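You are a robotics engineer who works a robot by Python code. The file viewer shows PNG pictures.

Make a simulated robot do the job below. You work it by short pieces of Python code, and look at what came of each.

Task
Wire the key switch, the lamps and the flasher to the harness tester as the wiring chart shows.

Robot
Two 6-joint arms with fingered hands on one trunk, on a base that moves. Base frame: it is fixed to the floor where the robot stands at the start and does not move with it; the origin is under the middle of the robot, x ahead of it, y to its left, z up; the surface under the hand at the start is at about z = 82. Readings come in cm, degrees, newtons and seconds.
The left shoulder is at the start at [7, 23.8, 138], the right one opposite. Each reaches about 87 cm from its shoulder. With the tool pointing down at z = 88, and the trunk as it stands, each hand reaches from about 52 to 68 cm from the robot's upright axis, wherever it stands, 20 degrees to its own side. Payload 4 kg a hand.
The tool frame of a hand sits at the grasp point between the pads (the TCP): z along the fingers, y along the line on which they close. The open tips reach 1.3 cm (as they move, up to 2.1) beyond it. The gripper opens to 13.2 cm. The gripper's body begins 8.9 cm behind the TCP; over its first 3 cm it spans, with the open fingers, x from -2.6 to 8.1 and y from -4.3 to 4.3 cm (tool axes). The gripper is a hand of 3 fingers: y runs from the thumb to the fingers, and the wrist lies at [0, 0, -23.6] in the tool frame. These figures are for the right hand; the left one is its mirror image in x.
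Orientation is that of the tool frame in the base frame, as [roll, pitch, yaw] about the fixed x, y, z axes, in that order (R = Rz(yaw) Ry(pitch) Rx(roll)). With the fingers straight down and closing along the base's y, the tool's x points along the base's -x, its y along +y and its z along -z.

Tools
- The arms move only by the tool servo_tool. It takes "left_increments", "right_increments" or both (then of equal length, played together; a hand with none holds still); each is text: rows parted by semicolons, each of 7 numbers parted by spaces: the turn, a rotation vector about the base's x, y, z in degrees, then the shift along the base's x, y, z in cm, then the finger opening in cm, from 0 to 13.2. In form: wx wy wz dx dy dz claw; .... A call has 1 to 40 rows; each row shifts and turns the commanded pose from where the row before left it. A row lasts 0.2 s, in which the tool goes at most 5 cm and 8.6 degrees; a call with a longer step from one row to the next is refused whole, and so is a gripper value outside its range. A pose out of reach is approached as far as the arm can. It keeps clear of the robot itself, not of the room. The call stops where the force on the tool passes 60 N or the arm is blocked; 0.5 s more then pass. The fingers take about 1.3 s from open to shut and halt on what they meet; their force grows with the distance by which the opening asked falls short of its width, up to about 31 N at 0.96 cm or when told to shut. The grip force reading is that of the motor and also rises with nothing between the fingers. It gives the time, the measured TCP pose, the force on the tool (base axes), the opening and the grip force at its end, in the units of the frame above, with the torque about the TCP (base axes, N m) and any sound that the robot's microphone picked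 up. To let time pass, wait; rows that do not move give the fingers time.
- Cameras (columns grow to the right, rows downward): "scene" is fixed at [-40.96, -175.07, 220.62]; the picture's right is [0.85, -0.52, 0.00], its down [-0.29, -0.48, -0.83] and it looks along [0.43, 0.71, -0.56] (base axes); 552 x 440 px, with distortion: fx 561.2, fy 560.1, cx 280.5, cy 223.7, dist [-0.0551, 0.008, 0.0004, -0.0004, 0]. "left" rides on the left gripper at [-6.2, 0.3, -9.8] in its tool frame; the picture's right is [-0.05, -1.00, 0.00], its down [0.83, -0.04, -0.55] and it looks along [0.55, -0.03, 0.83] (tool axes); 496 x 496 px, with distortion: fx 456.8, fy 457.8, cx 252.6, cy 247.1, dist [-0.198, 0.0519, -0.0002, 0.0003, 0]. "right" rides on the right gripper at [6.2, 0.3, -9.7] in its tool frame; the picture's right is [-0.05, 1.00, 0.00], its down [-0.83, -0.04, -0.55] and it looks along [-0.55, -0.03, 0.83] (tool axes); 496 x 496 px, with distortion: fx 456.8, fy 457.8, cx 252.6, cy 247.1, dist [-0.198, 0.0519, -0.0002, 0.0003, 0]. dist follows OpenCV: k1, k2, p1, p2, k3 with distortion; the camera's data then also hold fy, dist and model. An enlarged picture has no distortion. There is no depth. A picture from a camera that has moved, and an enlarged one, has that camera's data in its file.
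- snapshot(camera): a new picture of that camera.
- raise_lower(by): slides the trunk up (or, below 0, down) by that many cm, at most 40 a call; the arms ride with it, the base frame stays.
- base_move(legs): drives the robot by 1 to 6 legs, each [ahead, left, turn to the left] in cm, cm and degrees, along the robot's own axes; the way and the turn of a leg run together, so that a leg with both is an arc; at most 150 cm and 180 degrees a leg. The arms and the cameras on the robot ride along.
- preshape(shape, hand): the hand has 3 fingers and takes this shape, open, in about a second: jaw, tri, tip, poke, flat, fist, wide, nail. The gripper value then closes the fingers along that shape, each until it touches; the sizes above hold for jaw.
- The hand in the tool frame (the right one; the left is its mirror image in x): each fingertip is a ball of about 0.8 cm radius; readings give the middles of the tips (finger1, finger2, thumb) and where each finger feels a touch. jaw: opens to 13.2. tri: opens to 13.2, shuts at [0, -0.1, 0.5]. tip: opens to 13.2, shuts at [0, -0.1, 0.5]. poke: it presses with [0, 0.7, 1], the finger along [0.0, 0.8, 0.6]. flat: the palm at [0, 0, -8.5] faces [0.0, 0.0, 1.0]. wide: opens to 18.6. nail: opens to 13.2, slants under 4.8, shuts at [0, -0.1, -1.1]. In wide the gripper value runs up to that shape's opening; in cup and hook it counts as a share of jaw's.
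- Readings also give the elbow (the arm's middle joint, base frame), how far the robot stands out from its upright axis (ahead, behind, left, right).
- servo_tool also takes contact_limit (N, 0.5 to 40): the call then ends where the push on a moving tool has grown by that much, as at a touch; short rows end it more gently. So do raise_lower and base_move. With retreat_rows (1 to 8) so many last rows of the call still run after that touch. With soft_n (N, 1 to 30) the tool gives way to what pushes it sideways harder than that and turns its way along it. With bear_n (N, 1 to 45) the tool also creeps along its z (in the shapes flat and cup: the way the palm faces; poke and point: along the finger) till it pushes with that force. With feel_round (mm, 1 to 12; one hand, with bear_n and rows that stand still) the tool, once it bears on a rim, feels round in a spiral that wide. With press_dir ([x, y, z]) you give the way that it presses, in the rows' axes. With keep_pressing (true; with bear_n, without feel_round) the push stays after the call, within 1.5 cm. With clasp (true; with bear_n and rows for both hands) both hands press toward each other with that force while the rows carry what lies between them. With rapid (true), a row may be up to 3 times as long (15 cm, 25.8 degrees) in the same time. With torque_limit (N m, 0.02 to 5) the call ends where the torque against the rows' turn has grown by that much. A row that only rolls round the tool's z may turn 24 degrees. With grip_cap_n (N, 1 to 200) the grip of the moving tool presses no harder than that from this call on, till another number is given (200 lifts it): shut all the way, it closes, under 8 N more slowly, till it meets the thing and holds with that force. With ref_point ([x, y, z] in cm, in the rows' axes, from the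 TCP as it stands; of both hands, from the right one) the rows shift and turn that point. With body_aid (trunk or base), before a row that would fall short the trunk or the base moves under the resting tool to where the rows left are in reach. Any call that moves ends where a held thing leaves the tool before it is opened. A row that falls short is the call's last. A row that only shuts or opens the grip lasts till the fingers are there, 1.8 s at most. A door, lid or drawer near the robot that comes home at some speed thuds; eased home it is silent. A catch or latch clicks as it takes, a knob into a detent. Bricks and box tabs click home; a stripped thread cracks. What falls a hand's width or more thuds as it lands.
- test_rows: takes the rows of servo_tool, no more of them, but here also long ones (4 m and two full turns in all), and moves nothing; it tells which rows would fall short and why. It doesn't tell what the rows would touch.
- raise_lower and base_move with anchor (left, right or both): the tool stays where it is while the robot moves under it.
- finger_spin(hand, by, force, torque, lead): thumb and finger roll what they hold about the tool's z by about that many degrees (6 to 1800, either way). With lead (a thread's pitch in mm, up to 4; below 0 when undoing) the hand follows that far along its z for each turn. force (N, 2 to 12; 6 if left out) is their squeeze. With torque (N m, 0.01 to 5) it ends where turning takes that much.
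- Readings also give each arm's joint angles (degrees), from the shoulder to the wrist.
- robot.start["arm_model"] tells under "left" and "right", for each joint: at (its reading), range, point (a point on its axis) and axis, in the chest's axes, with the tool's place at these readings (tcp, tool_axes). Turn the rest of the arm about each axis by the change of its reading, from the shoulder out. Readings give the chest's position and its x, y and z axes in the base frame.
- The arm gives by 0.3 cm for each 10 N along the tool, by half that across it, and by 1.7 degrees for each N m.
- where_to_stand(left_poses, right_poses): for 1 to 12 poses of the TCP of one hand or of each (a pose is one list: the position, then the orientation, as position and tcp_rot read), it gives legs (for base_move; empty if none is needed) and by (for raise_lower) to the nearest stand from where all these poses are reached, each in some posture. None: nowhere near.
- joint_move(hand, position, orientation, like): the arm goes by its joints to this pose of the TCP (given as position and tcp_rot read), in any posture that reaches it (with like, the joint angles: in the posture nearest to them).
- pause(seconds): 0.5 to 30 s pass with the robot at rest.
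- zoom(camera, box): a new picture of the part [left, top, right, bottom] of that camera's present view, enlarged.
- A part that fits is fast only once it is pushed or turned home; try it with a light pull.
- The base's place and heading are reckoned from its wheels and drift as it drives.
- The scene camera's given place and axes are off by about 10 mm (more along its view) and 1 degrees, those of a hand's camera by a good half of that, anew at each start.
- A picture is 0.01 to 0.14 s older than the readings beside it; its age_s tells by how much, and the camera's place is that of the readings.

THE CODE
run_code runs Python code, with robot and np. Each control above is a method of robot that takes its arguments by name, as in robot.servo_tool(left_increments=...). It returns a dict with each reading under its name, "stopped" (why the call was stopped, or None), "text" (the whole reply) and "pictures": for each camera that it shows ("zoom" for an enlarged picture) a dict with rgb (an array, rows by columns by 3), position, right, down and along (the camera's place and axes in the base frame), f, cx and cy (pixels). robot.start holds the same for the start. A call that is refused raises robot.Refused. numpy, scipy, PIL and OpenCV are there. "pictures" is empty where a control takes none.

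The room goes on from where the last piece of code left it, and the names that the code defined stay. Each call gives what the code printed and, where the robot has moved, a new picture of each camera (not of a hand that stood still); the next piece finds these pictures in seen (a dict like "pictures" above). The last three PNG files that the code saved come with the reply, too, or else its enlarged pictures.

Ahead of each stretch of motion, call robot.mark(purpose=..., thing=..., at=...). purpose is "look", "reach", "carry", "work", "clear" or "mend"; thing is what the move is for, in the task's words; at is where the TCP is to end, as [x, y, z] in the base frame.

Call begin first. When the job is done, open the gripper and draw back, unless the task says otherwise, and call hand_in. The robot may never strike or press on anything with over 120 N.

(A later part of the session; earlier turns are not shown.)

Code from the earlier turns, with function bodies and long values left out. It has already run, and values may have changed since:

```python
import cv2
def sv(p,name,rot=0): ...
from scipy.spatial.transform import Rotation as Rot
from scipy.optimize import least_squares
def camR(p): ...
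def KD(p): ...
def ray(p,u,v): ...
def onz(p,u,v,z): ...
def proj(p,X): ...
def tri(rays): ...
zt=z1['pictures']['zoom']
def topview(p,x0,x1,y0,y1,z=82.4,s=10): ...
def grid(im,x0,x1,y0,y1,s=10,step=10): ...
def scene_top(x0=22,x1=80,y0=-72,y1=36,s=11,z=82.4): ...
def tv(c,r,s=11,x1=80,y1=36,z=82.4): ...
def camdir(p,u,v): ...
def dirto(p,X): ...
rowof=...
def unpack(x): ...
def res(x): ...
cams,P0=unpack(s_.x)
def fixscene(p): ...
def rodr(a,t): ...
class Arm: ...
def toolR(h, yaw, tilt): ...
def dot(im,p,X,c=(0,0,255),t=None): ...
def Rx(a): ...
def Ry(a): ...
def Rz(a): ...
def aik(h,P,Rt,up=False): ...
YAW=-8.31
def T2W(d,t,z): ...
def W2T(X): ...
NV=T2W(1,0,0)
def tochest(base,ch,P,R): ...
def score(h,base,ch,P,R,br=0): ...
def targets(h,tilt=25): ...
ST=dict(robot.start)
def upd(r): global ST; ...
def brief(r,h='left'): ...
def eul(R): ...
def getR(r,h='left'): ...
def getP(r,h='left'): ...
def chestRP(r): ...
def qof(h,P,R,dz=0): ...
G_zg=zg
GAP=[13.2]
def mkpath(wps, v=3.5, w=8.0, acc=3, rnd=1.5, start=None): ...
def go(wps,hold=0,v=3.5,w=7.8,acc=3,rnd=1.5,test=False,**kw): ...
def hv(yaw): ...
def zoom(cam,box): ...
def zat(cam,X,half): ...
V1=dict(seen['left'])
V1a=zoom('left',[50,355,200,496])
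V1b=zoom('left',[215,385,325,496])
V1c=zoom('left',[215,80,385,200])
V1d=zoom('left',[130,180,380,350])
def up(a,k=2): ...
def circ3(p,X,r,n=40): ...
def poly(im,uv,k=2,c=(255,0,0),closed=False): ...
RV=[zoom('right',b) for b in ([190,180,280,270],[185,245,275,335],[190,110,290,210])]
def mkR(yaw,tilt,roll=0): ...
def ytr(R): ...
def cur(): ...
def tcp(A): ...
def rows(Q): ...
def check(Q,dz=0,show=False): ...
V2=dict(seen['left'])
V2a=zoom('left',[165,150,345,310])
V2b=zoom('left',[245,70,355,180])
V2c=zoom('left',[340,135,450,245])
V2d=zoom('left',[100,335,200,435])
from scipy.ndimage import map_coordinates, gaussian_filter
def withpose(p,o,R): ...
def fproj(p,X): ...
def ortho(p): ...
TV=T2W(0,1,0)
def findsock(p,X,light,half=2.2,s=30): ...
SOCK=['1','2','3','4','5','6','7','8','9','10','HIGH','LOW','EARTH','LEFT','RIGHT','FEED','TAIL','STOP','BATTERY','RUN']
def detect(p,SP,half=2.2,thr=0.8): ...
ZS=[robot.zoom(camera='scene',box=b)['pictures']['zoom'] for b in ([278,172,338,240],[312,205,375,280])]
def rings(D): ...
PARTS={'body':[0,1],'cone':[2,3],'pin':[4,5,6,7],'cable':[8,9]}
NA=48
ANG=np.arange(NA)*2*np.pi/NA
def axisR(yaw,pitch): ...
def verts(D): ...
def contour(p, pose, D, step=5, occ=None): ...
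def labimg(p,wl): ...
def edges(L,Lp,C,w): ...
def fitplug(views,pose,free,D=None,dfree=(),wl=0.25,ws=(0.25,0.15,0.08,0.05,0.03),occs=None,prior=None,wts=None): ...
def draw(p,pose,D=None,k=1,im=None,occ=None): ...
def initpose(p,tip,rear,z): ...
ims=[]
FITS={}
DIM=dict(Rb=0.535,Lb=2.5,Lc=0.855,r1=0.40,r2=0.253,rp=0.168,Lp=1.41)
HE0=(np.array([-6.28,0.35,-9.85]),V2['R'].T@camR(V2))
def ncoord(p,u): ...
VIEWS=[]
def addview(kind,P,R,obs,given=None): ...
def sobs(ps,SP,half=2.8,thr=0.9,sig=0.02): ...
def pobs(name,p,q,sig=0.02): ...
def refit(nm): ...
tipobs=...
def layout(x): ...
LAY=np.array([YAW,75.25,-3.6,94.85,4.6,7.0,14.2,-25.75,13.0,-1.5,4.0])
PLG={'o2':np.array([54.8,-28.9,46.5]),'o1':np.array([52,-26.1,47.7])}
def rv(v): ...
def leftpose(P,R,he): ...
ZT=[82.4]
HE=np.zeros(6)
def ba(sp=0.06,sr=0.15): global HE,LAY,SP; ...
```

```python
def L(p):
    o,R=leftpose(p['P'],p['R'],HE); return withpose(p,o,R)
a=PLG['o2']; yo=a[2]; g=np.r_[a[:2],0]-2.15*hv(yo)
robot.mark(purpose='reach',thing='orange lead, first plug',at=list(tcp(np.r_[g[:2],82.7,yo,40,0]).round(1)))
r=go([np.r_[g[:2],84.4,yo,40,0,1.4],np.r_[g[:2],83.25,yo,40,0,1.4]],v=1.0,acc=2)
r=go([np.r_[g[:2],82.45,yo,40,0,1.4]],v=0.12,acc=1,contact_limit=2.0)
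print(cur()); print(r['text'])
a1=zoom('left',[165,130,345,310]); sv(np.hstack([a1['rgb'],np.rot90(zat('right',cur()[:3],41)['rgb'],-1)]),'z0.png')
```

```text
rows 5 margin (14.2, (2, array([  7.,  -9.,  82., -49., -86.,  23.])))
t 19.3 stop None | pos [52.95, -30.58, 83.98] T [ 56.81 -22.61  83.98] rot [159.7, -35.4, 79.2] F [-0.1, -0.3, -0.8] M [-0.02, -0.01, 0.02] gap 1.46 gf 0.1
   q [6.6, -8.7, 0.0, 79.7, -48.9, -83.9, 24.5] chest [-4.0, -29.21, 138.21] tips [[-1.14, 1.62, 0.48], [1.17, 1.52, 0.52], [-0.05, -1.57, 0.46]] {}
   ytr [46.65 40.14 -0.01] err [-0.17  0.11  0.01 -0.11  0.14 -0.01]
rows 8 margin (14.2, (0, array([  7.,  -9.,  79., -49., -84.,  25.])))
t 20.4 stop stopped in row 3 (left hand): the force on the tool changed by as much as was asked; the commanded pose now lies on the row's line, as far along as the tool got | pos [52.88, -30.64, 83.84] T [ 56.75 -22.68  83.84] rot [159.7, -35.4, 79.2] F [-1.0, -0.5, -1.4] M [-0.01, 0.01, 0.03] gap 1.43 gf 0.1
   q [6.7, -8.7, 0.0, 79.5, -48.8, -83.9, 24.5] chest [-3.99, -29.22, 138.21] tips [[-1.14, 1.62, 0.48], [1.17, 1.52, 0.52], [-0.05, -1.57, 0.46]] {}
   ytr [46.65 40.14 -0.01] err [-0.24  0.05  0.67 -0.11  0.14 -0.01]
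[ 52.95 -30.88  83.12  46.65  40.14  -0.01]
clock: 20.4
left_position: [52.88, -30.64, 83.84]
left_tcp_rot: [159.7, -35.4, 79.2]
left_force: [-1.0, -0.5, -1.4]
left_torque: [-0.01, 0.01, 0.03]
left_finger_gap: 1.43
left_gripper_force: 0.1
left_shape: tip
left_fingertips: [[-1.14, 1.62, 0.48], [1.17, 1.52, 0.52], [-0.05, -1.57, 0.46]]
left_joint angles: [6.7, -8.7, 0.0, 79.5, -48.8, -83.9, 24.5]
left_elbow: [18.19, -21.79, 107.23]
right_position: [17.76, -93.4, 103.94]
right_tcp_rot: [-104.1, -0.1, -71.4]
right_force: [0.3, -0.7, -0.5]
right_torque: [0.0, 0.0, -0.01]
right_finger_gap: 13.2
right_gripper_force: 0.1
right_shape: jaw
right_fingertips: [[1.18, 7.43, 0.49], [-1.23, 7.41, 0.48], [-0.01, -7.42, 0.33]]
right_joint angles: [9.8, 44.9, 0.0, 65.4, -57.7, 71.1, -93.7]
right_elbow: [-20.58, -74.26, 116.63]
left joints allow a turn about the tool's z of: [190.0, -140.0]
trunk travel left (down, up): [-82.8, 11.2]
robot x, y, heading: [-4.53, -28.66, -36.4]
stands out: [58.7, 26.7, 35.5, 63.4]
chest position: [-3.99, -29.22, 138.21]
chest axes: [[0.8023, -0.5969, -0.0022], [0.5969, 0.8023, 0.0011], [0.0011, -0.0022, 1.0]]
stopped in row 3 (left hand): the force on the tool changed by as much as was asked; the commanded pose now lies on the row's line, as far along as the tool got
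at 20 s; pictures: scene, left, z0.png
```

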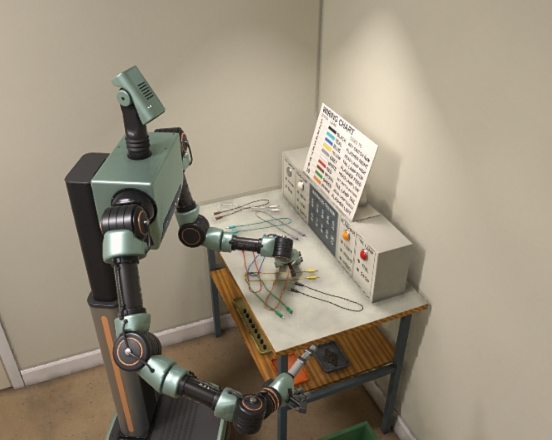

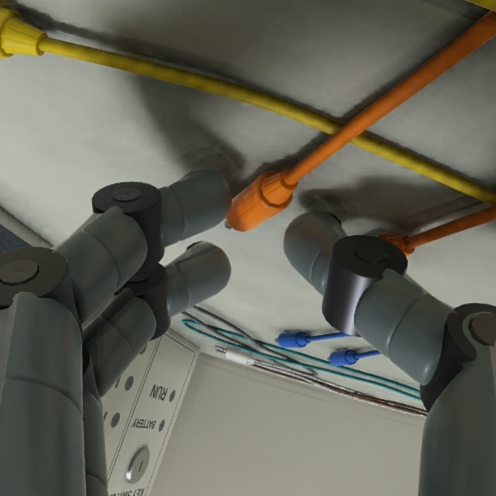

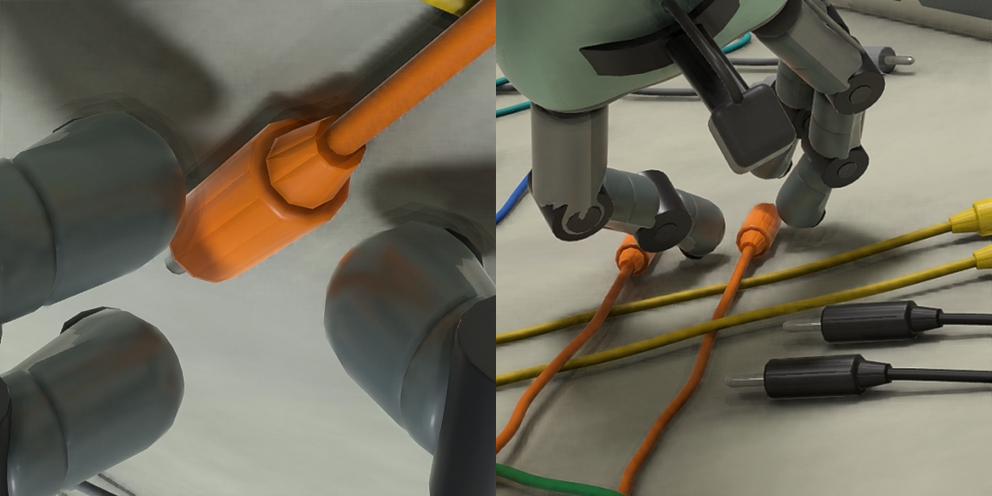

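```python
r=go([np.r_[g[:2],82.9,yo,40,0,1.4],np.r_[g[:2],82.45,yo,40,0,1.4]],v=0.12,acc=1,contact_limit=4.0,hold=2)
print(cur()); print(r['text'])
a1=zoom('left',[165,130,345,310]); sv(np.hstack([a1['rgb'],np.rot90(zat('right',cur()[:3],41)['rgb'],-1)]),'z0.png')
q,_,e=fitplug([L(a1)],np.r_[a[:2],ZT[0],yo,0],[0,1,2,3]); print(q,e)
```

```text
rows 10 margin (14.1, (0, array([  7.,  -9.,  79., -49., -84.,  25.])))
t 21.9 stop stopped in row 5 (left hand): the force on the tool changed by as much as was asked; the commanded pose now lies on the row's line, as far along as the tool got | pos [53.13, -30.7, 83.94] T [ 57.01 -22.7   83.94] rot [159.8, -35.6, 79.3] F [-0.6, 0.1, 0.6] M [0.03, 0.01, -0.04] gap 1.53 gf 0.0
   q [7.2, -8.7, 0.0, 78.8, -48.9, -83.8, 24.7] chest [-4.04, -29.21, 138.21] tips [[-1.14, 1.62, 0.48], [1.17, 1.52, 0.52], [-0.05, -1.57, 0.46]] {'left_touch': [None, None, [-0.52, -1.8, 1.37]]}
   ytr [46.81 40.26  0.16] err [ 0.01 -0.01  0.77  0.05  0.26  0.16]
[ 53.2  -30.94  83.22  46.81  40.26   0.16]
clock: 21.9
left_position: [53.13, -30.7, 83.94]
left_tcp_rot: [159.8, -35.6, 79.3]
left_force: [-0.6, 0.1, 0.6]
left_torque: [0.03, 0.01, -0.04]
left_finger_gap: 1.53
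left_gripper_force: 0.0
left_shape: tip
left_fingertips: [[-1.14, 1.62, 0.48], [1.17, 1.52, 0.52], [-0.05, -1.57, 0.46]]
left_touch: [-, -, [-0.52, -1.8, 1.37]]
left_joint angles: [7.2, -8.7, 0.0, 78.8, -48.9, -83.8, 24.7]
left_elbow: [18.25, -22.07, 107.17]
right_position: [17.72, -93.39, 103.95]
right_tcp_rot: [-104.1, -0.1, -71.4]
right_force: [0.3, -1.4, 0.0]
right_torque: [0.0, 0.04, -0.05]
right_finger_gap: 13.2
right_gripper_force: 0.1
right_shape: jaw
right_fingertips: [[1.18, 7.43, 0.49], [-1.23, 7.41, 0.48], [-0.01, -7.42, 0.33]]
right_joint angles: [9.8, 44.9, 0.0, 65.4, -57.7, 71.1, -93.7]
right_elbow: [-20.58, -74.26, 116.63]
left joints allow a turn about the tool's z of: [190.0, -140.0]
trunk travel left (down, up): [-82.8, 11.2]
robot x, y, heading: [-4.53, -28.66, -36.4]
stands out: [58.6, 26.7, 35.5, 63.4]
chest position: [-4.04, -29.21, 138.21]
chest axes: [[0.8023, -0.5969, -0.0019], [0.5969, 0.8023, 0.0013], [0.0007, -0.0021, 1.0]]
stopped in row 5 (left hand): the force on the tool changed by as much as was asked; the commanded pose now lies on the row's line, as far along as the tool got
[ 54.55 -29.33  82.5   46.63   0.  ] 0.008022442877275552
at 22 s; pictures: scene, z0.png
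```

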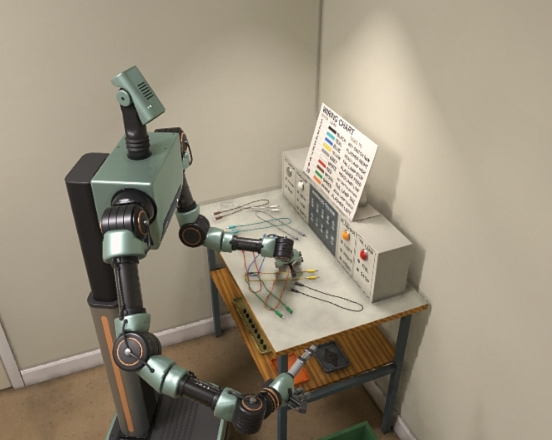

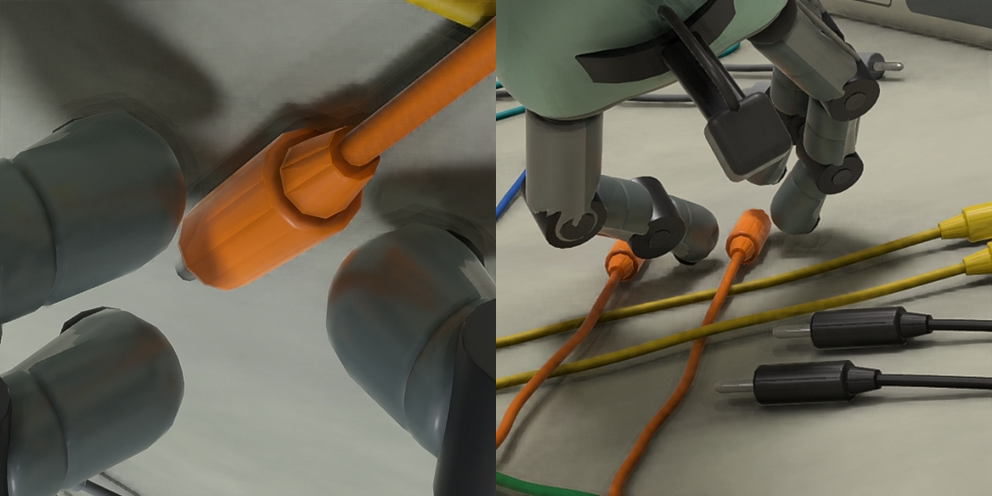

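```python
g=np.r_[q[:2],0]-2.1*hv(yo)
r=go([np.r_[g[:2],82.92,yo,40,3,1.4]],v=0.15,w=1.5,acc=1,hold=2)
print(cur(),r.get('left_touch'))
def grip(gap,n=2,**kw):
    r=upd(robot.servo_tool(left_increments=';'.join([f'0 0 0 0 0 0 {gap}']*n),**kw)); GAP[0]=gap; brief(r); return r
r=grip(0,3,grip_cap_n=15)
print(cur())
a1=zoom('left',[165,130,345,310]); sv(np.hstack([a1['rgb'],np.rot90(zat('right',cur()[:3],41)['rgb'],-1)]),'z0.png')
```

```text
rows 6 margin (14.3, (0, array([  8.,  -9.,  78., -49., -84.,  25.])))
t 23.4 stop None | pos [53.13, -30.75, 83.83] T [ 57.02 -22.75  83.83] rot [162.8, -36.5, 77.9] F [0.5, -0.4, 3.0] M [0.06, 0.03, -0.02] gap 1.47 gf 0.1
   q [8.8, -8.3, 0.0, 76.8, -48.2, -85.8, 23.7] chest [-4.05, -29.24, 138.21] tips [[-1.14, 1.62, 0.48], [1.17, 1.52, 0.52], [0.02, -1.51, 0.42]] {'left_touch': [None, None, [-0.5, -1.68, 1.41]]}
   ytr [47.17 39.76  2.7 ] err [ 0.07 -0.11  0.18  0.4  -0.24 -0.3 ]
[ 53.18 -30.97  83.1   47.17  39.76   2.7 ] [None, None, [-0.5, -1.68, 1.41]]
t 24.7 stop None | pos [53.23, -30.65, 83.95] T [ 57.1  -22.63  83.95] rot [162.3, -36.4, 78.1] F [0.7, -0.6, 4.8] M [-0.05, -0.06, 0.01] gap 0.05 gf 15.0
   q [8.8, -8.3, 0.0, 76.9, -48.3, -85.7, 23.9] chest [-4.05, -29.21, 138.21] tips [[-1.21, 0.89, 0.47], [1.23, 0.3, 0.29], [0.02, -0.44, 0.21]] {'left_touch': [[-1.21, 0.66, 1.2], None, [-0.14, -0.2, 0.61]]}
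[ 53.28 -30.87  83.22  47.07  39.88   2.3 ]
at 25 s; pictures: scene, left, z0.png
```

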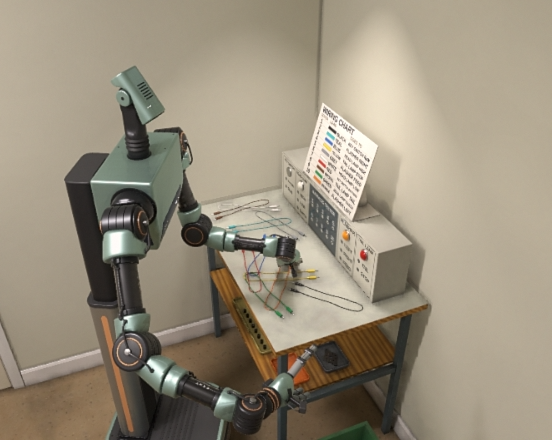

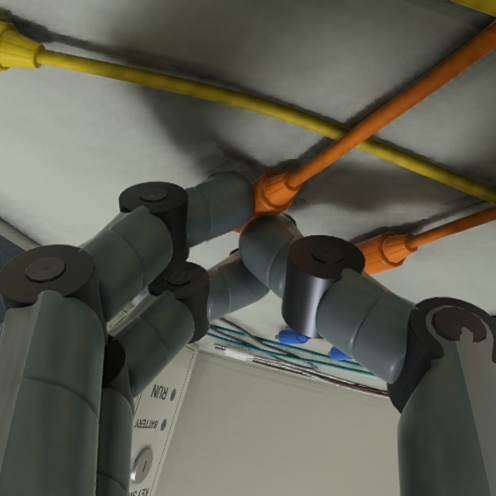

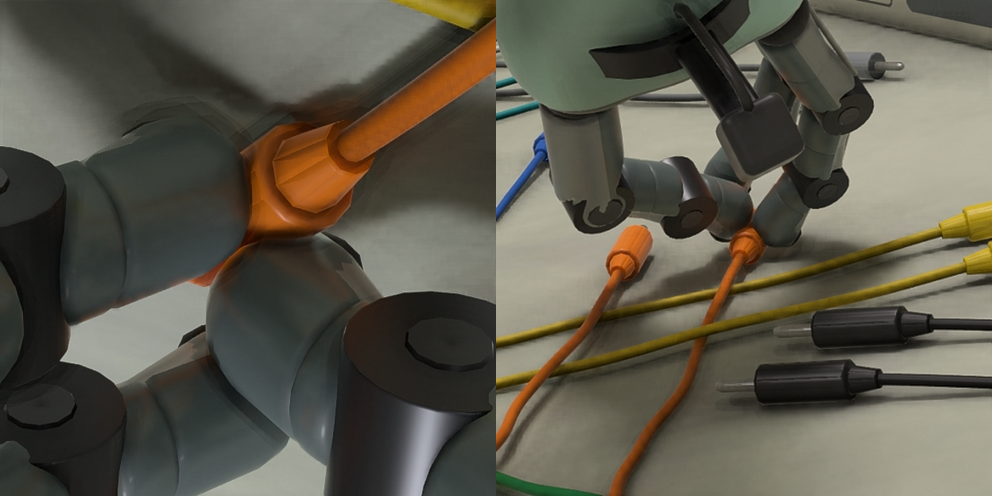

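```python
def tipsW(r=None):
    r=r or ST; return np.array([getP(r)+getR(r)@np.array(t) for t in r['left_fingertips']])
def touchW(r): return [None if t is None else (getP(r)+getR(r)@np.array(t)).round(2) for t in r.get('left_touch',[None]*3)]
print(tipsW(),touchW(r))
qq,_,e=fitplug([L(a1)],q,[0,1,2,3]); print(qq,e)
zr_=zat('right',cur()[:3],41)
sv(np.hstack([up(np.rot90(zr_['rgb'],-1)[130:350,130:350].copy(),3),cv2.resize(draw(L(a1),qq),(660,660))]),'z0.png')
```

```text
[[ 54.02 -31.7   83.09]
 [ 53.82 -29.65  84.53]
 [ 52.93 -30.37  83.69]] [array([ 54.12, -31.26,  82.47]), None, array([ 53.28, -30.39,  83.35])]
[ 55.12 -28.94  82.12  39.97   0.  ] 0.0027248104679373636
at 25 s; pictures: z0.png
```

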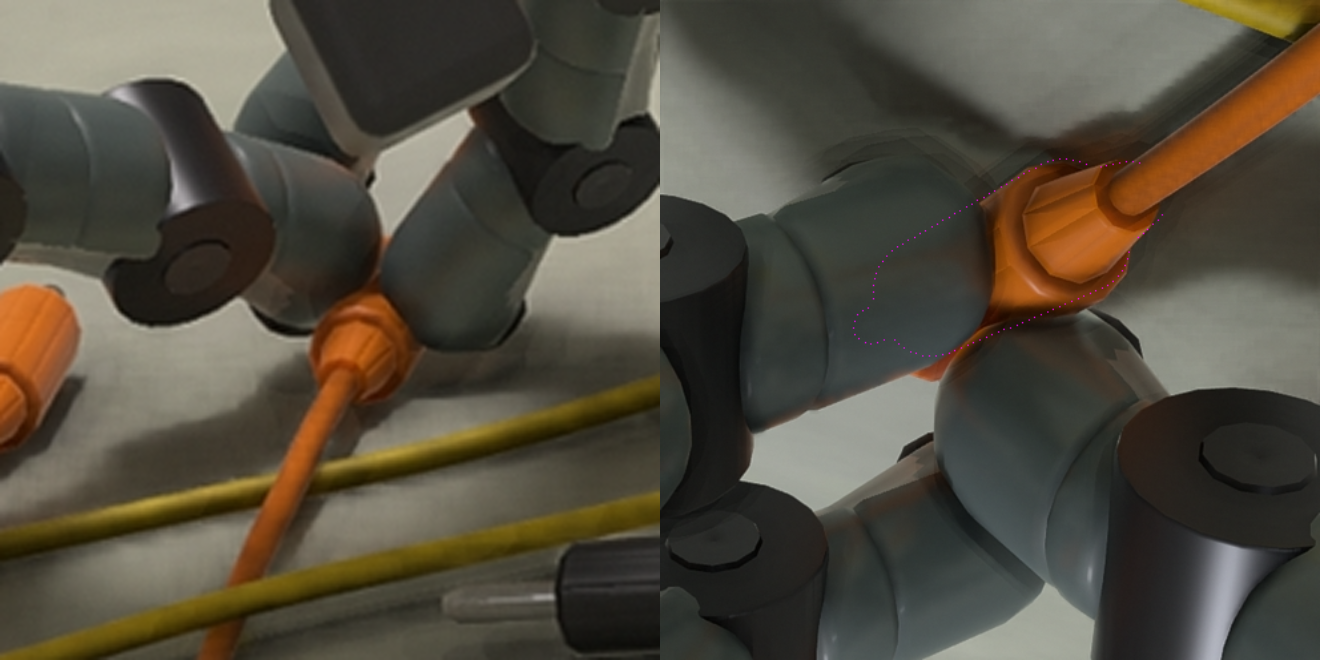

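```python
robot.mark(purpose='mend',thing='orange lead, first plug',at=list(tcp(np.r_[g[:2],82.9,yo,46,5]).round(1)))
r=grip(1.4,1)
r=go([np.r_[g[:2],82.85,yo,46,5,1.4]],v=0.15,w=2,acc=1,hold=2)
print(cur(),tipsW(),touchW(r))
a1=zoom('left',[165,130,345,310]); q,_,e=fitplug([L(a1)],q,[0,1,2,3]); print(q,e)
sv(np.hstack([draw(L(a1),q),up(np.rot90(zat('right',cur()[:3],41)['rgb'],-1)[124:372,124:372].copy())]),'z0.png')
```

```text
t 26.9 stop None | pos [53.23, -30.74, 84.0] T [ 57.11 -22.72  84.  ] rot [162.4, -36.5, 78.0] F [-0.1, -0.2, 0.7] M [-0.02, 0.01, -0.02] gap 1.44 gf 0.0
   q [8.7, -8.4, 0.0, 77.1, -48.4, -85.8, 23.7] chest [-4.0, -29.22, 138.21] tips [[-1.14, 1.59, 0.44], [1.2, 1.36, 0.45], [-0.02, -1.64, 0.39]] {}
rows 7 margin (12.6, (5, array([ 11., -10.,  70., -57., -85.,  27.])))
t 28.5 stop None | pos [53.01, -30.87, 83.76] T [ 56.92 -22.88  83.76] rot [161.2, -43.0, 78.1] F [-1.2, -2.3, 13.8] M [-0.06, -0.05, -0.02] gap 1.26 gf 0.1
   q [10.6, -10.2, 0.0, 70.5, -56.4, -85.3, 26.4] chest [-4.33, -29.09, 138.16] tips [[-1.14, 1.59, 0.44], [1.2, 1.36, 0.45], [-0.02, -1.48, 0.37]] {'left_touch': [[-1.63, 1.4, 1.35], None, [-0.5, -1.63, 1.55]]}
   ytr [46.76 45.97  5.  ] err [-0.02 -0.15  0.16 -0.   -0.03 -0.  ]
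[ 53.09 -31.01  83.01  46.76  45.97   5.  ] [[ 54.44 -32.09  83.05]
 [ 54.59 -30.31  84.59]
 [ 51.87 -30.07  83.14]] [array([ 54.6 , -31.85,  82.04]), None, array([ 52.19, -29.68,  81.96])]
[ 54.58 -29.55  82.55  44.54   0.  ] 0.005639175098766259
at 29 s; pictures: scene, left, z0.png
```

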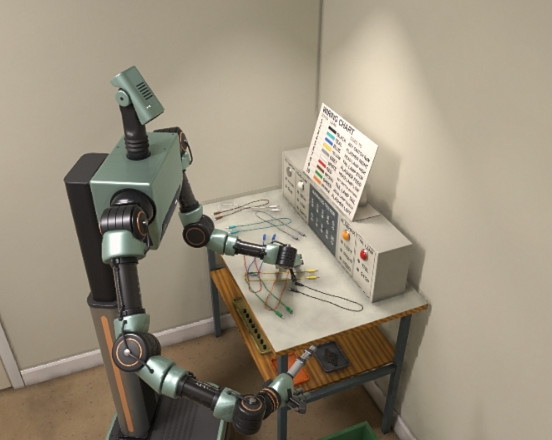

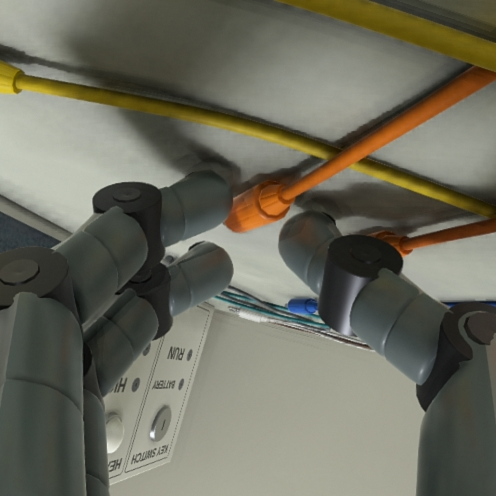

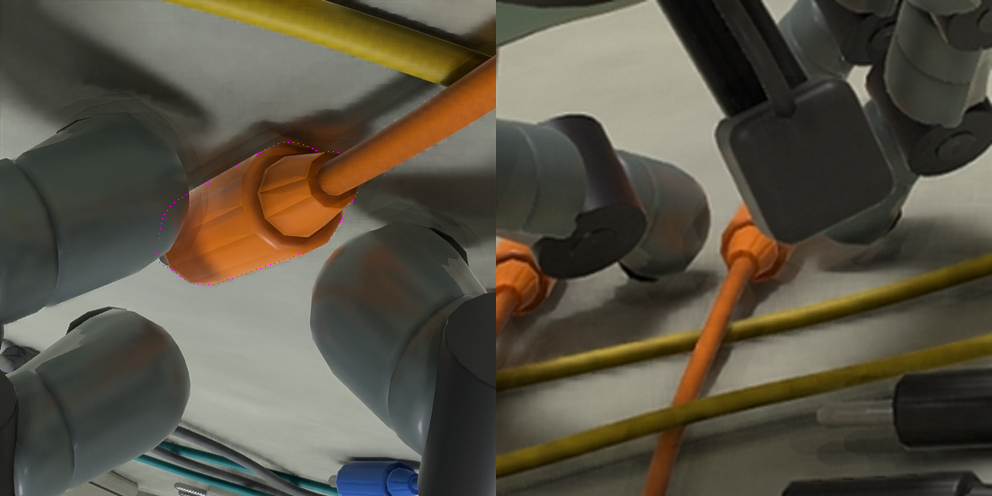

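```python
r=upd(robot.servo_tool(left_increments='0 0 0 0 0 0.1 0;0 0 0 0 0 0 0;0 0 0 0 0 0 0;0 0 0 0 0 0 0',grip_cap_n=4)); GAP[0]=0; brief(r)
print(cur(),tipsW(),touchW(r))
a1=zoom('left',[165,130,345,310])
sv(np.hstack([a1['rgb'],up(np.rot90(zat('right',cur()[:3],41)['rgb'],-1)[124:372,124:372].copy())]),'z0.png')
```

```text
t 29.6 stop None | pos [53.09, -30.93, 83.84] T [ 57.   -22.93  83.84] rot [160.9, -42.9, 78.2] F [0.1, -3.0, 10.2] M [-0.12, -0.16, -0.04] gap 0.08 gf 4.0
   q [10.5, -10.3, 0.0, 70.8, -56.5, -85.0, 26.4] chest [-4.25, -29.12, 138.16] tips [[-1.19, 1.38, 0.53], [1.1, 0.54, 0.41], [0.05, -0.51, 0.31]] {'left_touch': [[-1.57, 1.14, 1.42], None, [-0.03, 0.01, 0.53]]}
[ 53.17 -31.08  83.09  46.66  46.     4.76] [[ 54.36 -32.05  82.99]
 [ 53.91 -30.13  84.43]
 [ 52.79 -30.51  83.54]] [array([ 54.5 , -31.73,  82.06]), None, array([ 53.33, -30.66,  83.46])]
at 30 s; pictures: scene, left, z0.png
```

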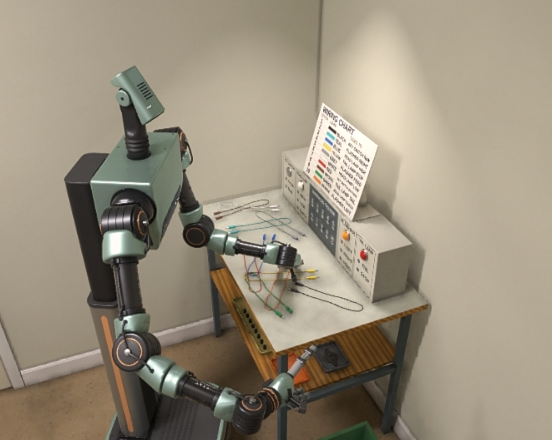

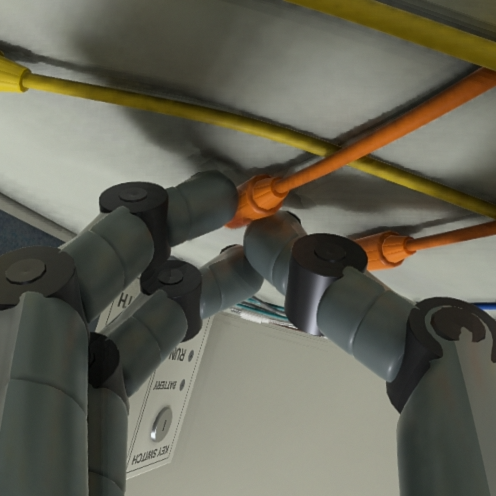

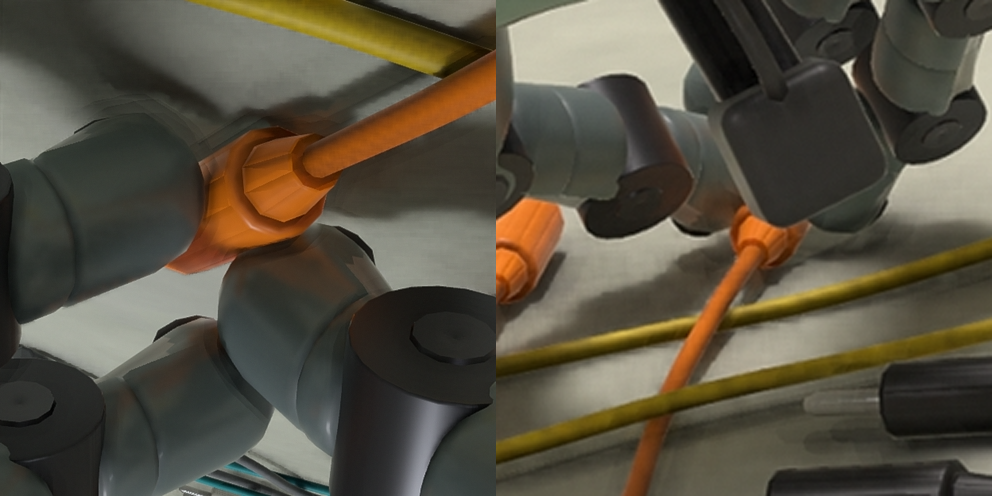

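```python
def ontool(p,u,v,x):
    o,d=ray(L(p),u,v); o=p['R'].T@(o-p['P']); d=p['R'].T@d; return o+d*(x-o[0])/d[0]
print('nail gap2.5: tips',[-1.18, 2.13, -1.09],[-0.06, -2.25, -1.23])
for xo in (0.9,1.1):
    print(xo,'f1 DIP',ontool(V1,73,210,-1.2-xo),'th DIP',ontool(V1,438,264,-xo))
    print('  tip shape f1 DIP',ontool(V2,126,193,-1.2-xo),'PIP',ontool(V2,17,270,-1.2-xo),'th DIP',ontool(V2,377,254,-xo),'PIP',ontool(V2,492,330,-xo))
im=up(V1d['rgb'])
for t in ([-1.18, 2.13, -1.09],[1.17,2.13,-1.08],[-0.06, -2.25, -1.23]):
    poly(im,circ3(L(V1d),V1['P']+V1['R']@np.array(t),0.8))
im2=up(V2a['rgb'])
for t in V2['tips']:
    poly(im2,circ3(L(V2a),V2['P']+V2['R']@np.array(t),0.8))
for t in ([-1.63,1.45,1.38],[-0.5,-1.93,1.5]): 
    u=fproj(L(V2a),V2['P']+V2['R']@np.array(t))*2; cv2.circle(im2,(int(u[0]),int(u[1])),5,(255,255,0),-1)
sv(cv2.resize(np.hstack([im,im2]),None,fx=.6,fy=.6,interpolation=cv2.INTER_AREA),'z0.png')
```

```text
nail gap2.5: tips [-1.18, 2.13, -1.09] [-0.06, -2.25, -1.23]
0.9 f1 DIP [-2.1   3.97 -2.08] th DIP [-0.9  -4.12 -1.71]
  tip shape f1 DIP [-2.1   3.04 -1.25] PIP [-2.1   4.28 -4.18] th DIP [-0.9 -2.7 -1.4] PIP [-0.9  -4.51 -3.93]
1.1 f1 DIP [-2.3   3.82 -2.43] th DIP [-1.1  -3.95 -2.  ]
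  tip shape f1 DIP [-2.3   2.94 -1.64] PIP [-2.3   4.12 -4.43] th DIP [-1.1  -2.58 -1.7 ] PIP [-1.1  -4.34 -4.14]
at 30 s; pictures: z0.png
```

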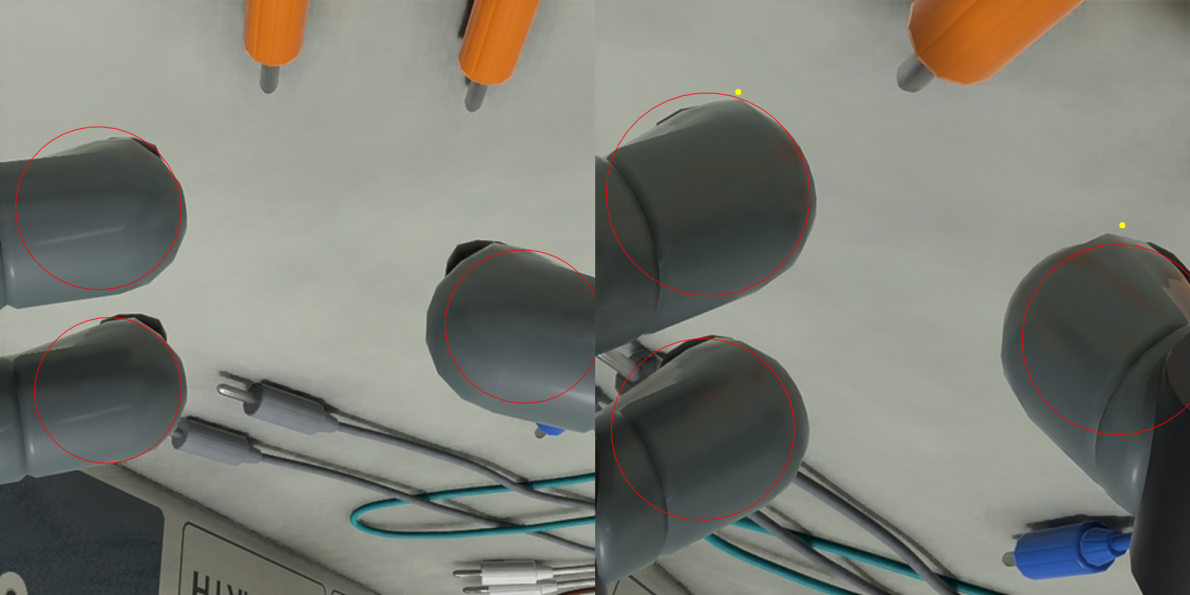

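```python
r=grip(1.6,1,grip_cap_n=5)
SKEW=0.0; PC=np.array([0,-0.05,-1.15])
a=PLG['o1']; yo=a[2]; g=np.r_[a[:2],0]-1.85*hv(yo); c0=cur(); print(c0)
robot.mark(purpose='reach',thing='orange lead, first plug',at=list(tcp(np.r_[g[:2],82.85,yo,0,0]).round(1)))
r=go([np.r_[c0[:2],c0[2]+3,c0[3:],3.0],np.r_[g[:2],88.5,yo,0,0,10]],w=6)
r=upd(robot.preshape(shape='nail',hand='left')); GAP[0]=13.2
r=go([np.r_[g[:2],88.0,yo,0,0,5],np.r_[g[:2],86.0,yo,0,0,1.6]],v=0.5,hold=2)
print(tipsW())
def lz(X,half=55):
    p=dict(LC); p['P']=getP(ST);p['R']=getR(ST); u=fproj(L(p),X); u=np.clip(u,half,496-half)
    return L(zoom('left',[u[0]-half,u[1]-half,u[0]+half,u[1]+half]))
LC={k:v for k,v in V2.items() if k in('f','fy','cx','cy','dist','position','right','down','along')}
a1=lz(np.r_[a[:2],82.5]-1*hv(yo),75); q,_,e=fitplug([a1],np.r_[a[:2],82.5,yo,0],[0,1,3],ws=(0.5,0.3,0.15,0.08,0.05,0.03)); print(q,e)
sv(np.hstack([draw(a1,q),np.rot90(zat('right',cur()[:3],41)['rgb'],-1)]),'z0.png')
```

```text
t 32.2 stop None | pos [53.1, -30.95, 83.89] T [ 57.02 -22.95  83.89] rot [161.0, -42.9, 78.2] F [-0.1, -1.3, 0.1] M [0.01, 0.0, 0.0] gap 1.61 gf 0.0
   q [10.4, -10.4, 0.0, 71.0, -56.7, -85.2, 26.3] chest [-4.04, -29.17, 138.08] tips [[-1.22, 1.59, 0.54], [1.24, 1.54, 0.45], [0.09, -1.79, 0.44]] {}
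[ 52.54 -31.58  84.67  65.01  44.5  -13.8 ]
rows 13 margin (11.8, (2, array([ 10., -11.,  75., -57., -88.,  23.])))
t 35.2 stop None | pos [50.55, -27.75, 86.75] T [ 54.03 -20.15  86.75] rot [-179.5, 0.3, 47.6] F [-0.1, -0.3, -0.3] M [0.01, 0.01, -0.01] gap 9.93 gf 0.0
   q [3.0, 18.5, 0.0, 97.1, 19.1, -100.2, -3.5] chest [-3.93, -29.21, 138.16] tips [[-1.22, 5.77, 0.58], [1.27, 5.68, 0.61], [0.0, -5.77, 0.39]] {}
   ytr [47.6 -0.3  0.5] err [-0.06  0.2  -0.6  -0.25 -0.3   0.5 ]
rows 10 margin (15.0, (0, array([   3.,   18.,   96.,   18., -100.,   -4.])))
t 39.1 stop None | pos [50.43, -27.74, 84.8] T [ 53.91 -20.16  84.8 ] rot [-179.8, 0.1, 47.7] F [0.4, 0.2, 0.0] M [0.0, -0.02, 0.01] gap 1.64 gf 0.0
   q [2.6, 17.4, 0.0, 94.3, 17.6, -96.7, -4.4] chest [-3.92, -29.23, 138.16] tips [[-1.18, 1.57, -1.08], [1.23, 1.6, -1.14], [-0.05, -1.71, -1.15]] {}
   ytr [47.7 -0.1  0.2] err [-0.18  0.21 -0.05 -0.15 -0.1   0.2 ]
[[ 50.8  -29.67  85.88]
 [ 52.45 -27.91  85.93]
 [ 49.14 -26.63  85.96]]
[ 51.69 -26.8   82.5   48.32   0.  ] 0.00482444717797674
at 39 s; pictures: scene, left, z0.png
```

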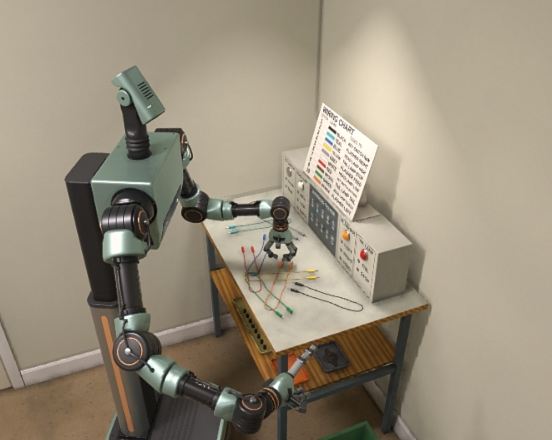

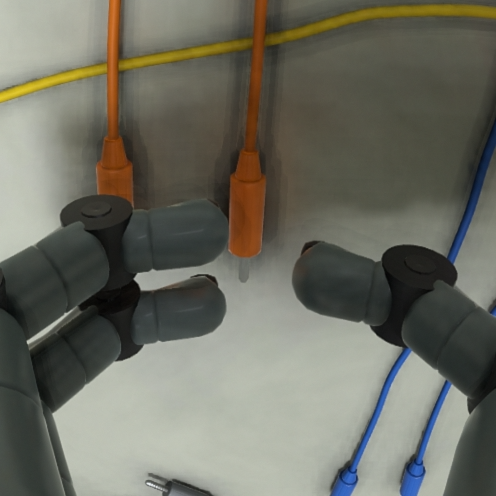

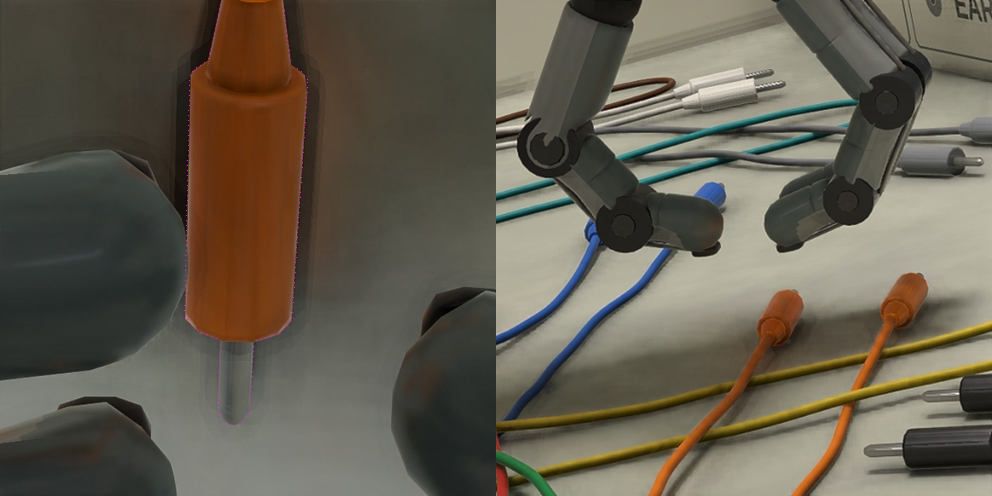

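```python
yo=q[3]; g=np.r_[q[:2],0]-1.85*hv(yo)
r=go([np.r_[g[:2],84.5,yo,0,0,1.6],np.r_[g[:2],83.25,yo,0,0,1.6]],v=1.0,acc=2)
d=np.r_[g[:2]-cur()[:2],0]
r=upd(robot.servo_tool(left_increments=f'0 0 0 {d[0]:.3f} {d[1]:.3f} 0 1.6;0 0 0 0 0 0 1.6;0 0 0 0 0 0 1.6',bear_n=3)); brief(r); print(tipsW(),touchW(r))
a1=lz(cur()[:3],90); sv(np.hstack([a1['rgb'],np.rot90(zat('right',cur()[:3],41)['rgb'],-1)]),'z0.png')
```

```text
rows 5 margin (18.4, (0, array([  3.,  17.,  94.,  17., -97.,  -5.])))
t 40.3 stop None | pos [50.6, -28.21, 82.25] T [ 54.15 -20.6   82.25] rot [179.7, 0.1, 48.1] F [0.9, -0.3, 1.8] M [-0.03, -0.04, 0.01] gap 1.59 gf 0.0
   q [3.0, 15.4, 0.0, 89.4, 15.6, -92.0, -5.4] chest [-3.92, -29.24, 138.16] tips [[-1.18, 1.57, -1.08], [1.23, 1.6, -1.14], [-0.05, -1.71, -1.15]] {'left_touch': [[-0.97, 3.74, -0.82], [1.11, 4.03, -0.76], None]}
   ytr [48.1 -0.1 -0.3] err [ 0.1   0.01  0.15 -0.22 -0.1  -0.3 ]
t 41.2 stop None | pos [50.39, -28.22, 82.11] T [ 53.94 -20.64  82.11] rot [179.6, 0.0, 48.1] F [-1.1, -0.3, 2.7] M [-0.06, -0.11, 0.0] gap 1.57 gf 0.2
   q [2.7, 15.3, 0.0, 89.6, 15.4, -91.7, -5.3] chest [-3.98, -29.04, 138.21] tips [[-1.18, 1.63, -0.95], [1.23, 1.6, -1.14], [-0.05, -1.71, -1.15]] {'left_touch': [[-0.89, 3.99, -0.9], [1.08, 3.99, -0.78], None]}
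[[ 50.81 -30.18  83.07]
 [ 52.4  -28.37  83.26]
 [ 49.08 -27.11  83.25]] [array([ 52.76, -31.54,  83.04]), array([ 54.08, -30.08,  82.92]), None]
at 41 s; pictures: scene, left, z0.png
```

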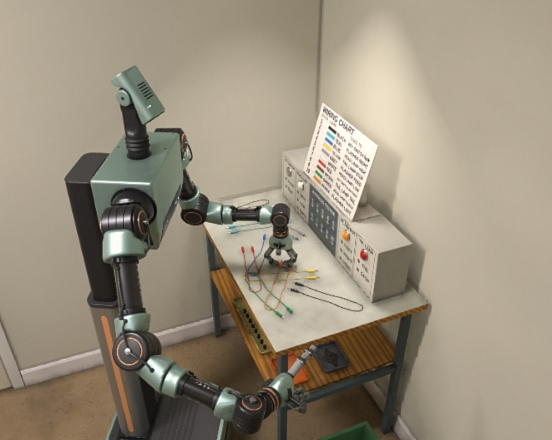

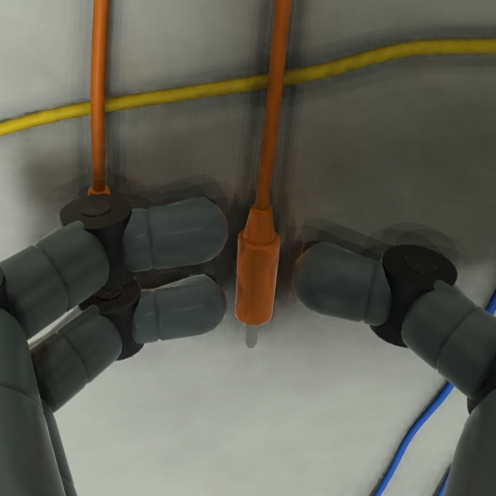

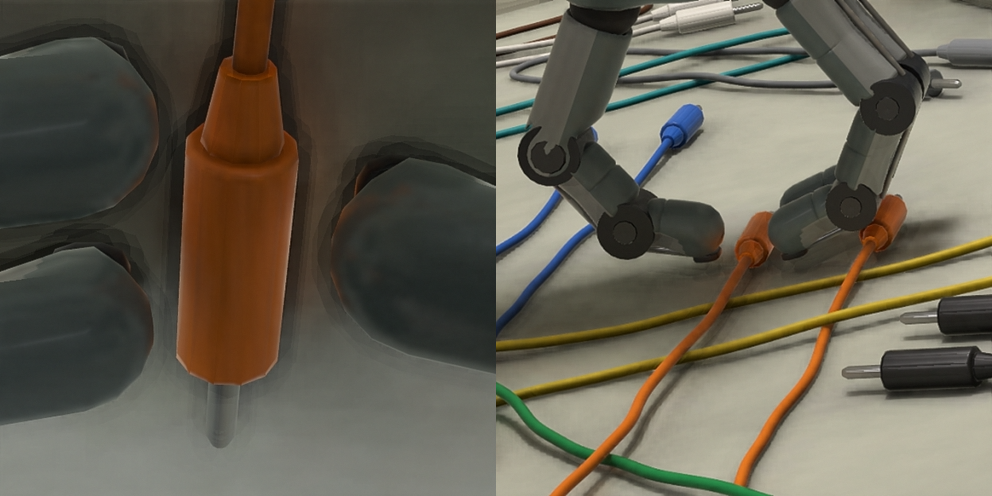

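```python
g=g+1.1*hv(yo+90)
r=go([np.r_[cur()[:2],83.4,yo,0,0,1.6],np.r_[g[:2],83.3,yo,0,0,1.6],np.r_[g[:2],83.0,yo,0,0,1.6]],v=0.4,acc=1,rnd=0.3)
r=upd(robot.servo_tool(left_increments=f'0 0 0 0 0 0 1.6;0 0 0 0 0 0 1.6;0 0 0 0 0 0 1.6',bear_n=3)); brief(r); print(tipsW(),touchW(r))
a1=lz(cur()[:3],90); sv(np.hstack([a1['rgb'],np.rot90(zat('right',cur()[:3],41)['rgb'],-1)]),'z0.png')
```

```text
rows 5 margin (22.7, (2, array([  3.,  15.,  90.,  15., -92.,  -5.])))
t 43.1 stop None | pos [49.8, -27.62, 81.81] T [ 53.27 -20.13  81.81] rot [180.0, 0.1, 48.6] F [0.1, 0.3, -0.2] M [-0.02, -0.02, 0.01] gap 1.57 gf 0.1
   q [1.2, 16.0, 0.0, 90.7, 16.1, -91.7, -4.5] chest [-3.97, -29.04, 138.25] tips [[-1.24, 1.58, -1.13], [1.19, 1.64, -0.97], [-0.05, -1.71, -1.15]] {}
   ytr [48.6 -0.1  0. ] err [ 0.13 -0.14 -0.04  0.28 -0.1   0.  ]
t 44.1 stop None | pos [49.73, -27.61, 81.72] T [ 53.2  -20.13  81.72] rot [179.9, 0.1, 48.6] F [0.5, -0.6, 2.7] M [0.01, -0.01, 0.01] gap 1.6 gf 0.0
   q [1.2, 15.9, 0.0, 90.3, 16.0, -91.4, -4.7] chest [-4.01, -29.05, 138.25] tips [[-1.24, 1.58, -1.13], [1.26, 1.48, -1.13], [-0.05, -1.71, -1.15]] {'left_touch': [None, [1.18, 1.48, -0.28], [0.06, -1.73, -0.31]]}
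[[ 50.09 -29.58  82.85]
 [ 51.67 -27.64  82.85]
 [ 48.41 -26.51  82.87]] [None, array([ 51.62, -27.7 ,  82.  ]), array([ 48.47, -26.42,  82.03])]
at 44 s; pictures: scene, left, z0.png
```

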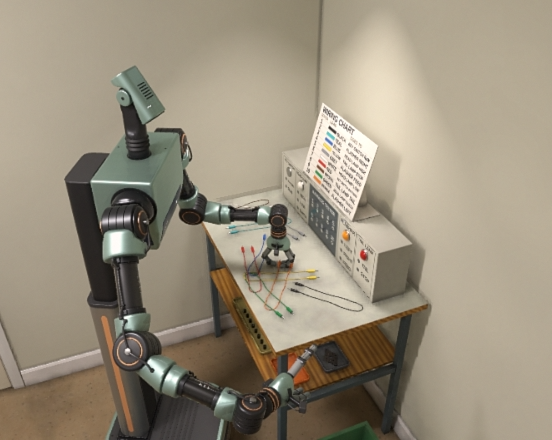

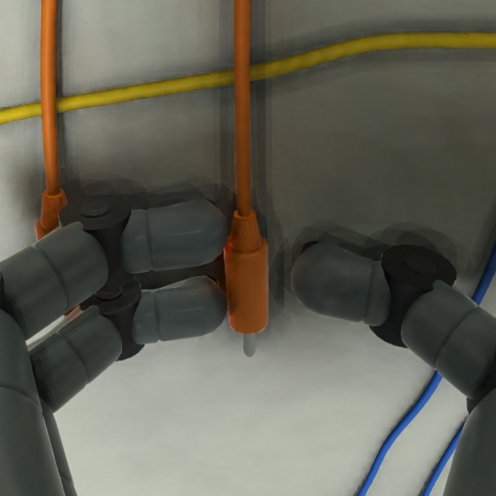

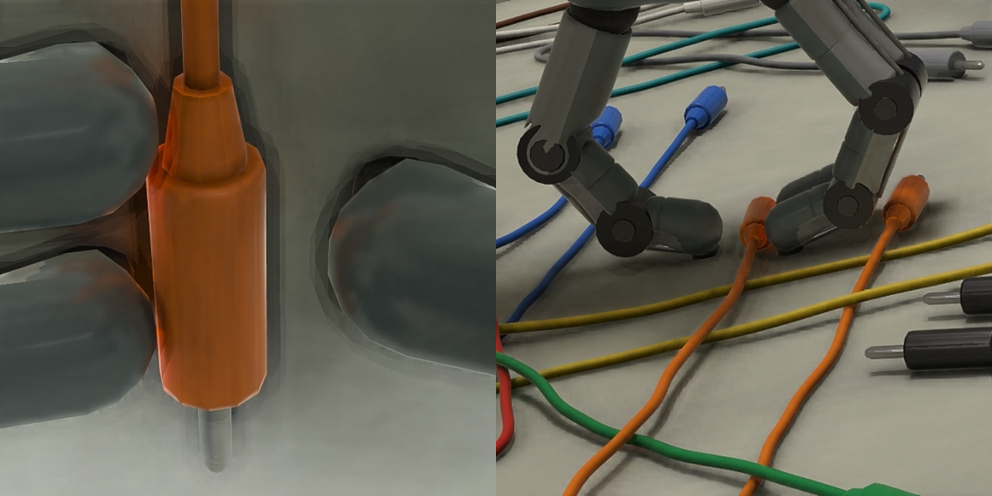

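```python
r=grip(0,3,grip_cap_n=5,bear_n=3); print(tipsW(),touchW(r))
a0=lz(cur()[:3],90)
robot.mark(purpose='carry',thing='orange lead, first plug',at=list((SP['10']-2*NV).round(1)))
c0=cur(); r=go([np.r_[c0[:2],85.3,yo,0,0,0]],v=0.8,acc=1,hold=2); print(tipsW(),touchW(r))
a1=lz(cur()[:3],90); sv(np.hstack([a0['rgb'],a1['rgb'],np.rot90(zat('right',cur()[:3],41)['rgb'],-1)]),'z0.png')
```

```text
t 45.3 stop None | pos [49.78, -27.52, 81.62] T [ 53.23 -20.04  81.62] rot [180.0, 0.1, 48.6] F [-0.1, -0.4, 2.3] M [0.02, 0.0, -0.02] gap 0.79 gf 5.1
   q [1.2, 15.9, 0.0, 90.3, 16.0, -91.4, -4.7] chest [-3.97, -29.04, 138.24] tips [[-1.24, 1.13, -1.08], [1.22, 1.11, -1.16], [0.05, -1.27, -1.23]] {'left_touch': [[-1.03, 0.74, -0.77], [1.09, 0.68, -0.7], [0.17, -0.52, -1.13]]}
[[ 49.81 -29.2   82.7 ]
 [ 51.42 -27.34  82.78]
 [ 48.86 -26.64  82.85]] [array([ 49.65, -28.78,  82.39]), array([ 51.01, -27.15,  82.32]), array([ 49.5 , -27.05,  82.75])]
rows 7 margin (19.5, (5, array([  2.,  17.,  94.,  17., -95.,  -4.])))
t 46.9 stop None | pos [49.79, -27.54, 84.08] T [ 53.25 -20.05  84.08] rot [-180.0, -0.3, 48.3] F [-0.6, 0.2, 0.6] M [-0.02, 0.0, 0.03] gap 0.75 gf 5.4
   q [1.2, 16.7, 0.0, 94.6, 16.5, -95.6, -3.8] chest [-3.97, -29.03, 138.25] tips [[-1.24, 1.13, -1.08], [1.22, 1.11, -1.16], [0.05, -1.27, -1.23]] {'left_touch': [[-0.97, 0.4, -0.99], [1.15, 0.46, -1.03], [0.13, -0.58, -1.02]]}
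   ytr [48.3  0.3  0. ] err [ 0.   -0.03 -0.07 -0.02  0.3   0.  ]
[[ 49.81 -29.22  85.15]
 [ 51.43 -27.37  85.25]
 [ 48.87 -26.66  85.31]] [array([ 49.44, -28.53,  85.06]), array([ 50.89, -26.99,  85.12]), array([ 49.44, -27.06,  85.1 ])]
at 47 s; pictures: scene, left, z0.png
```

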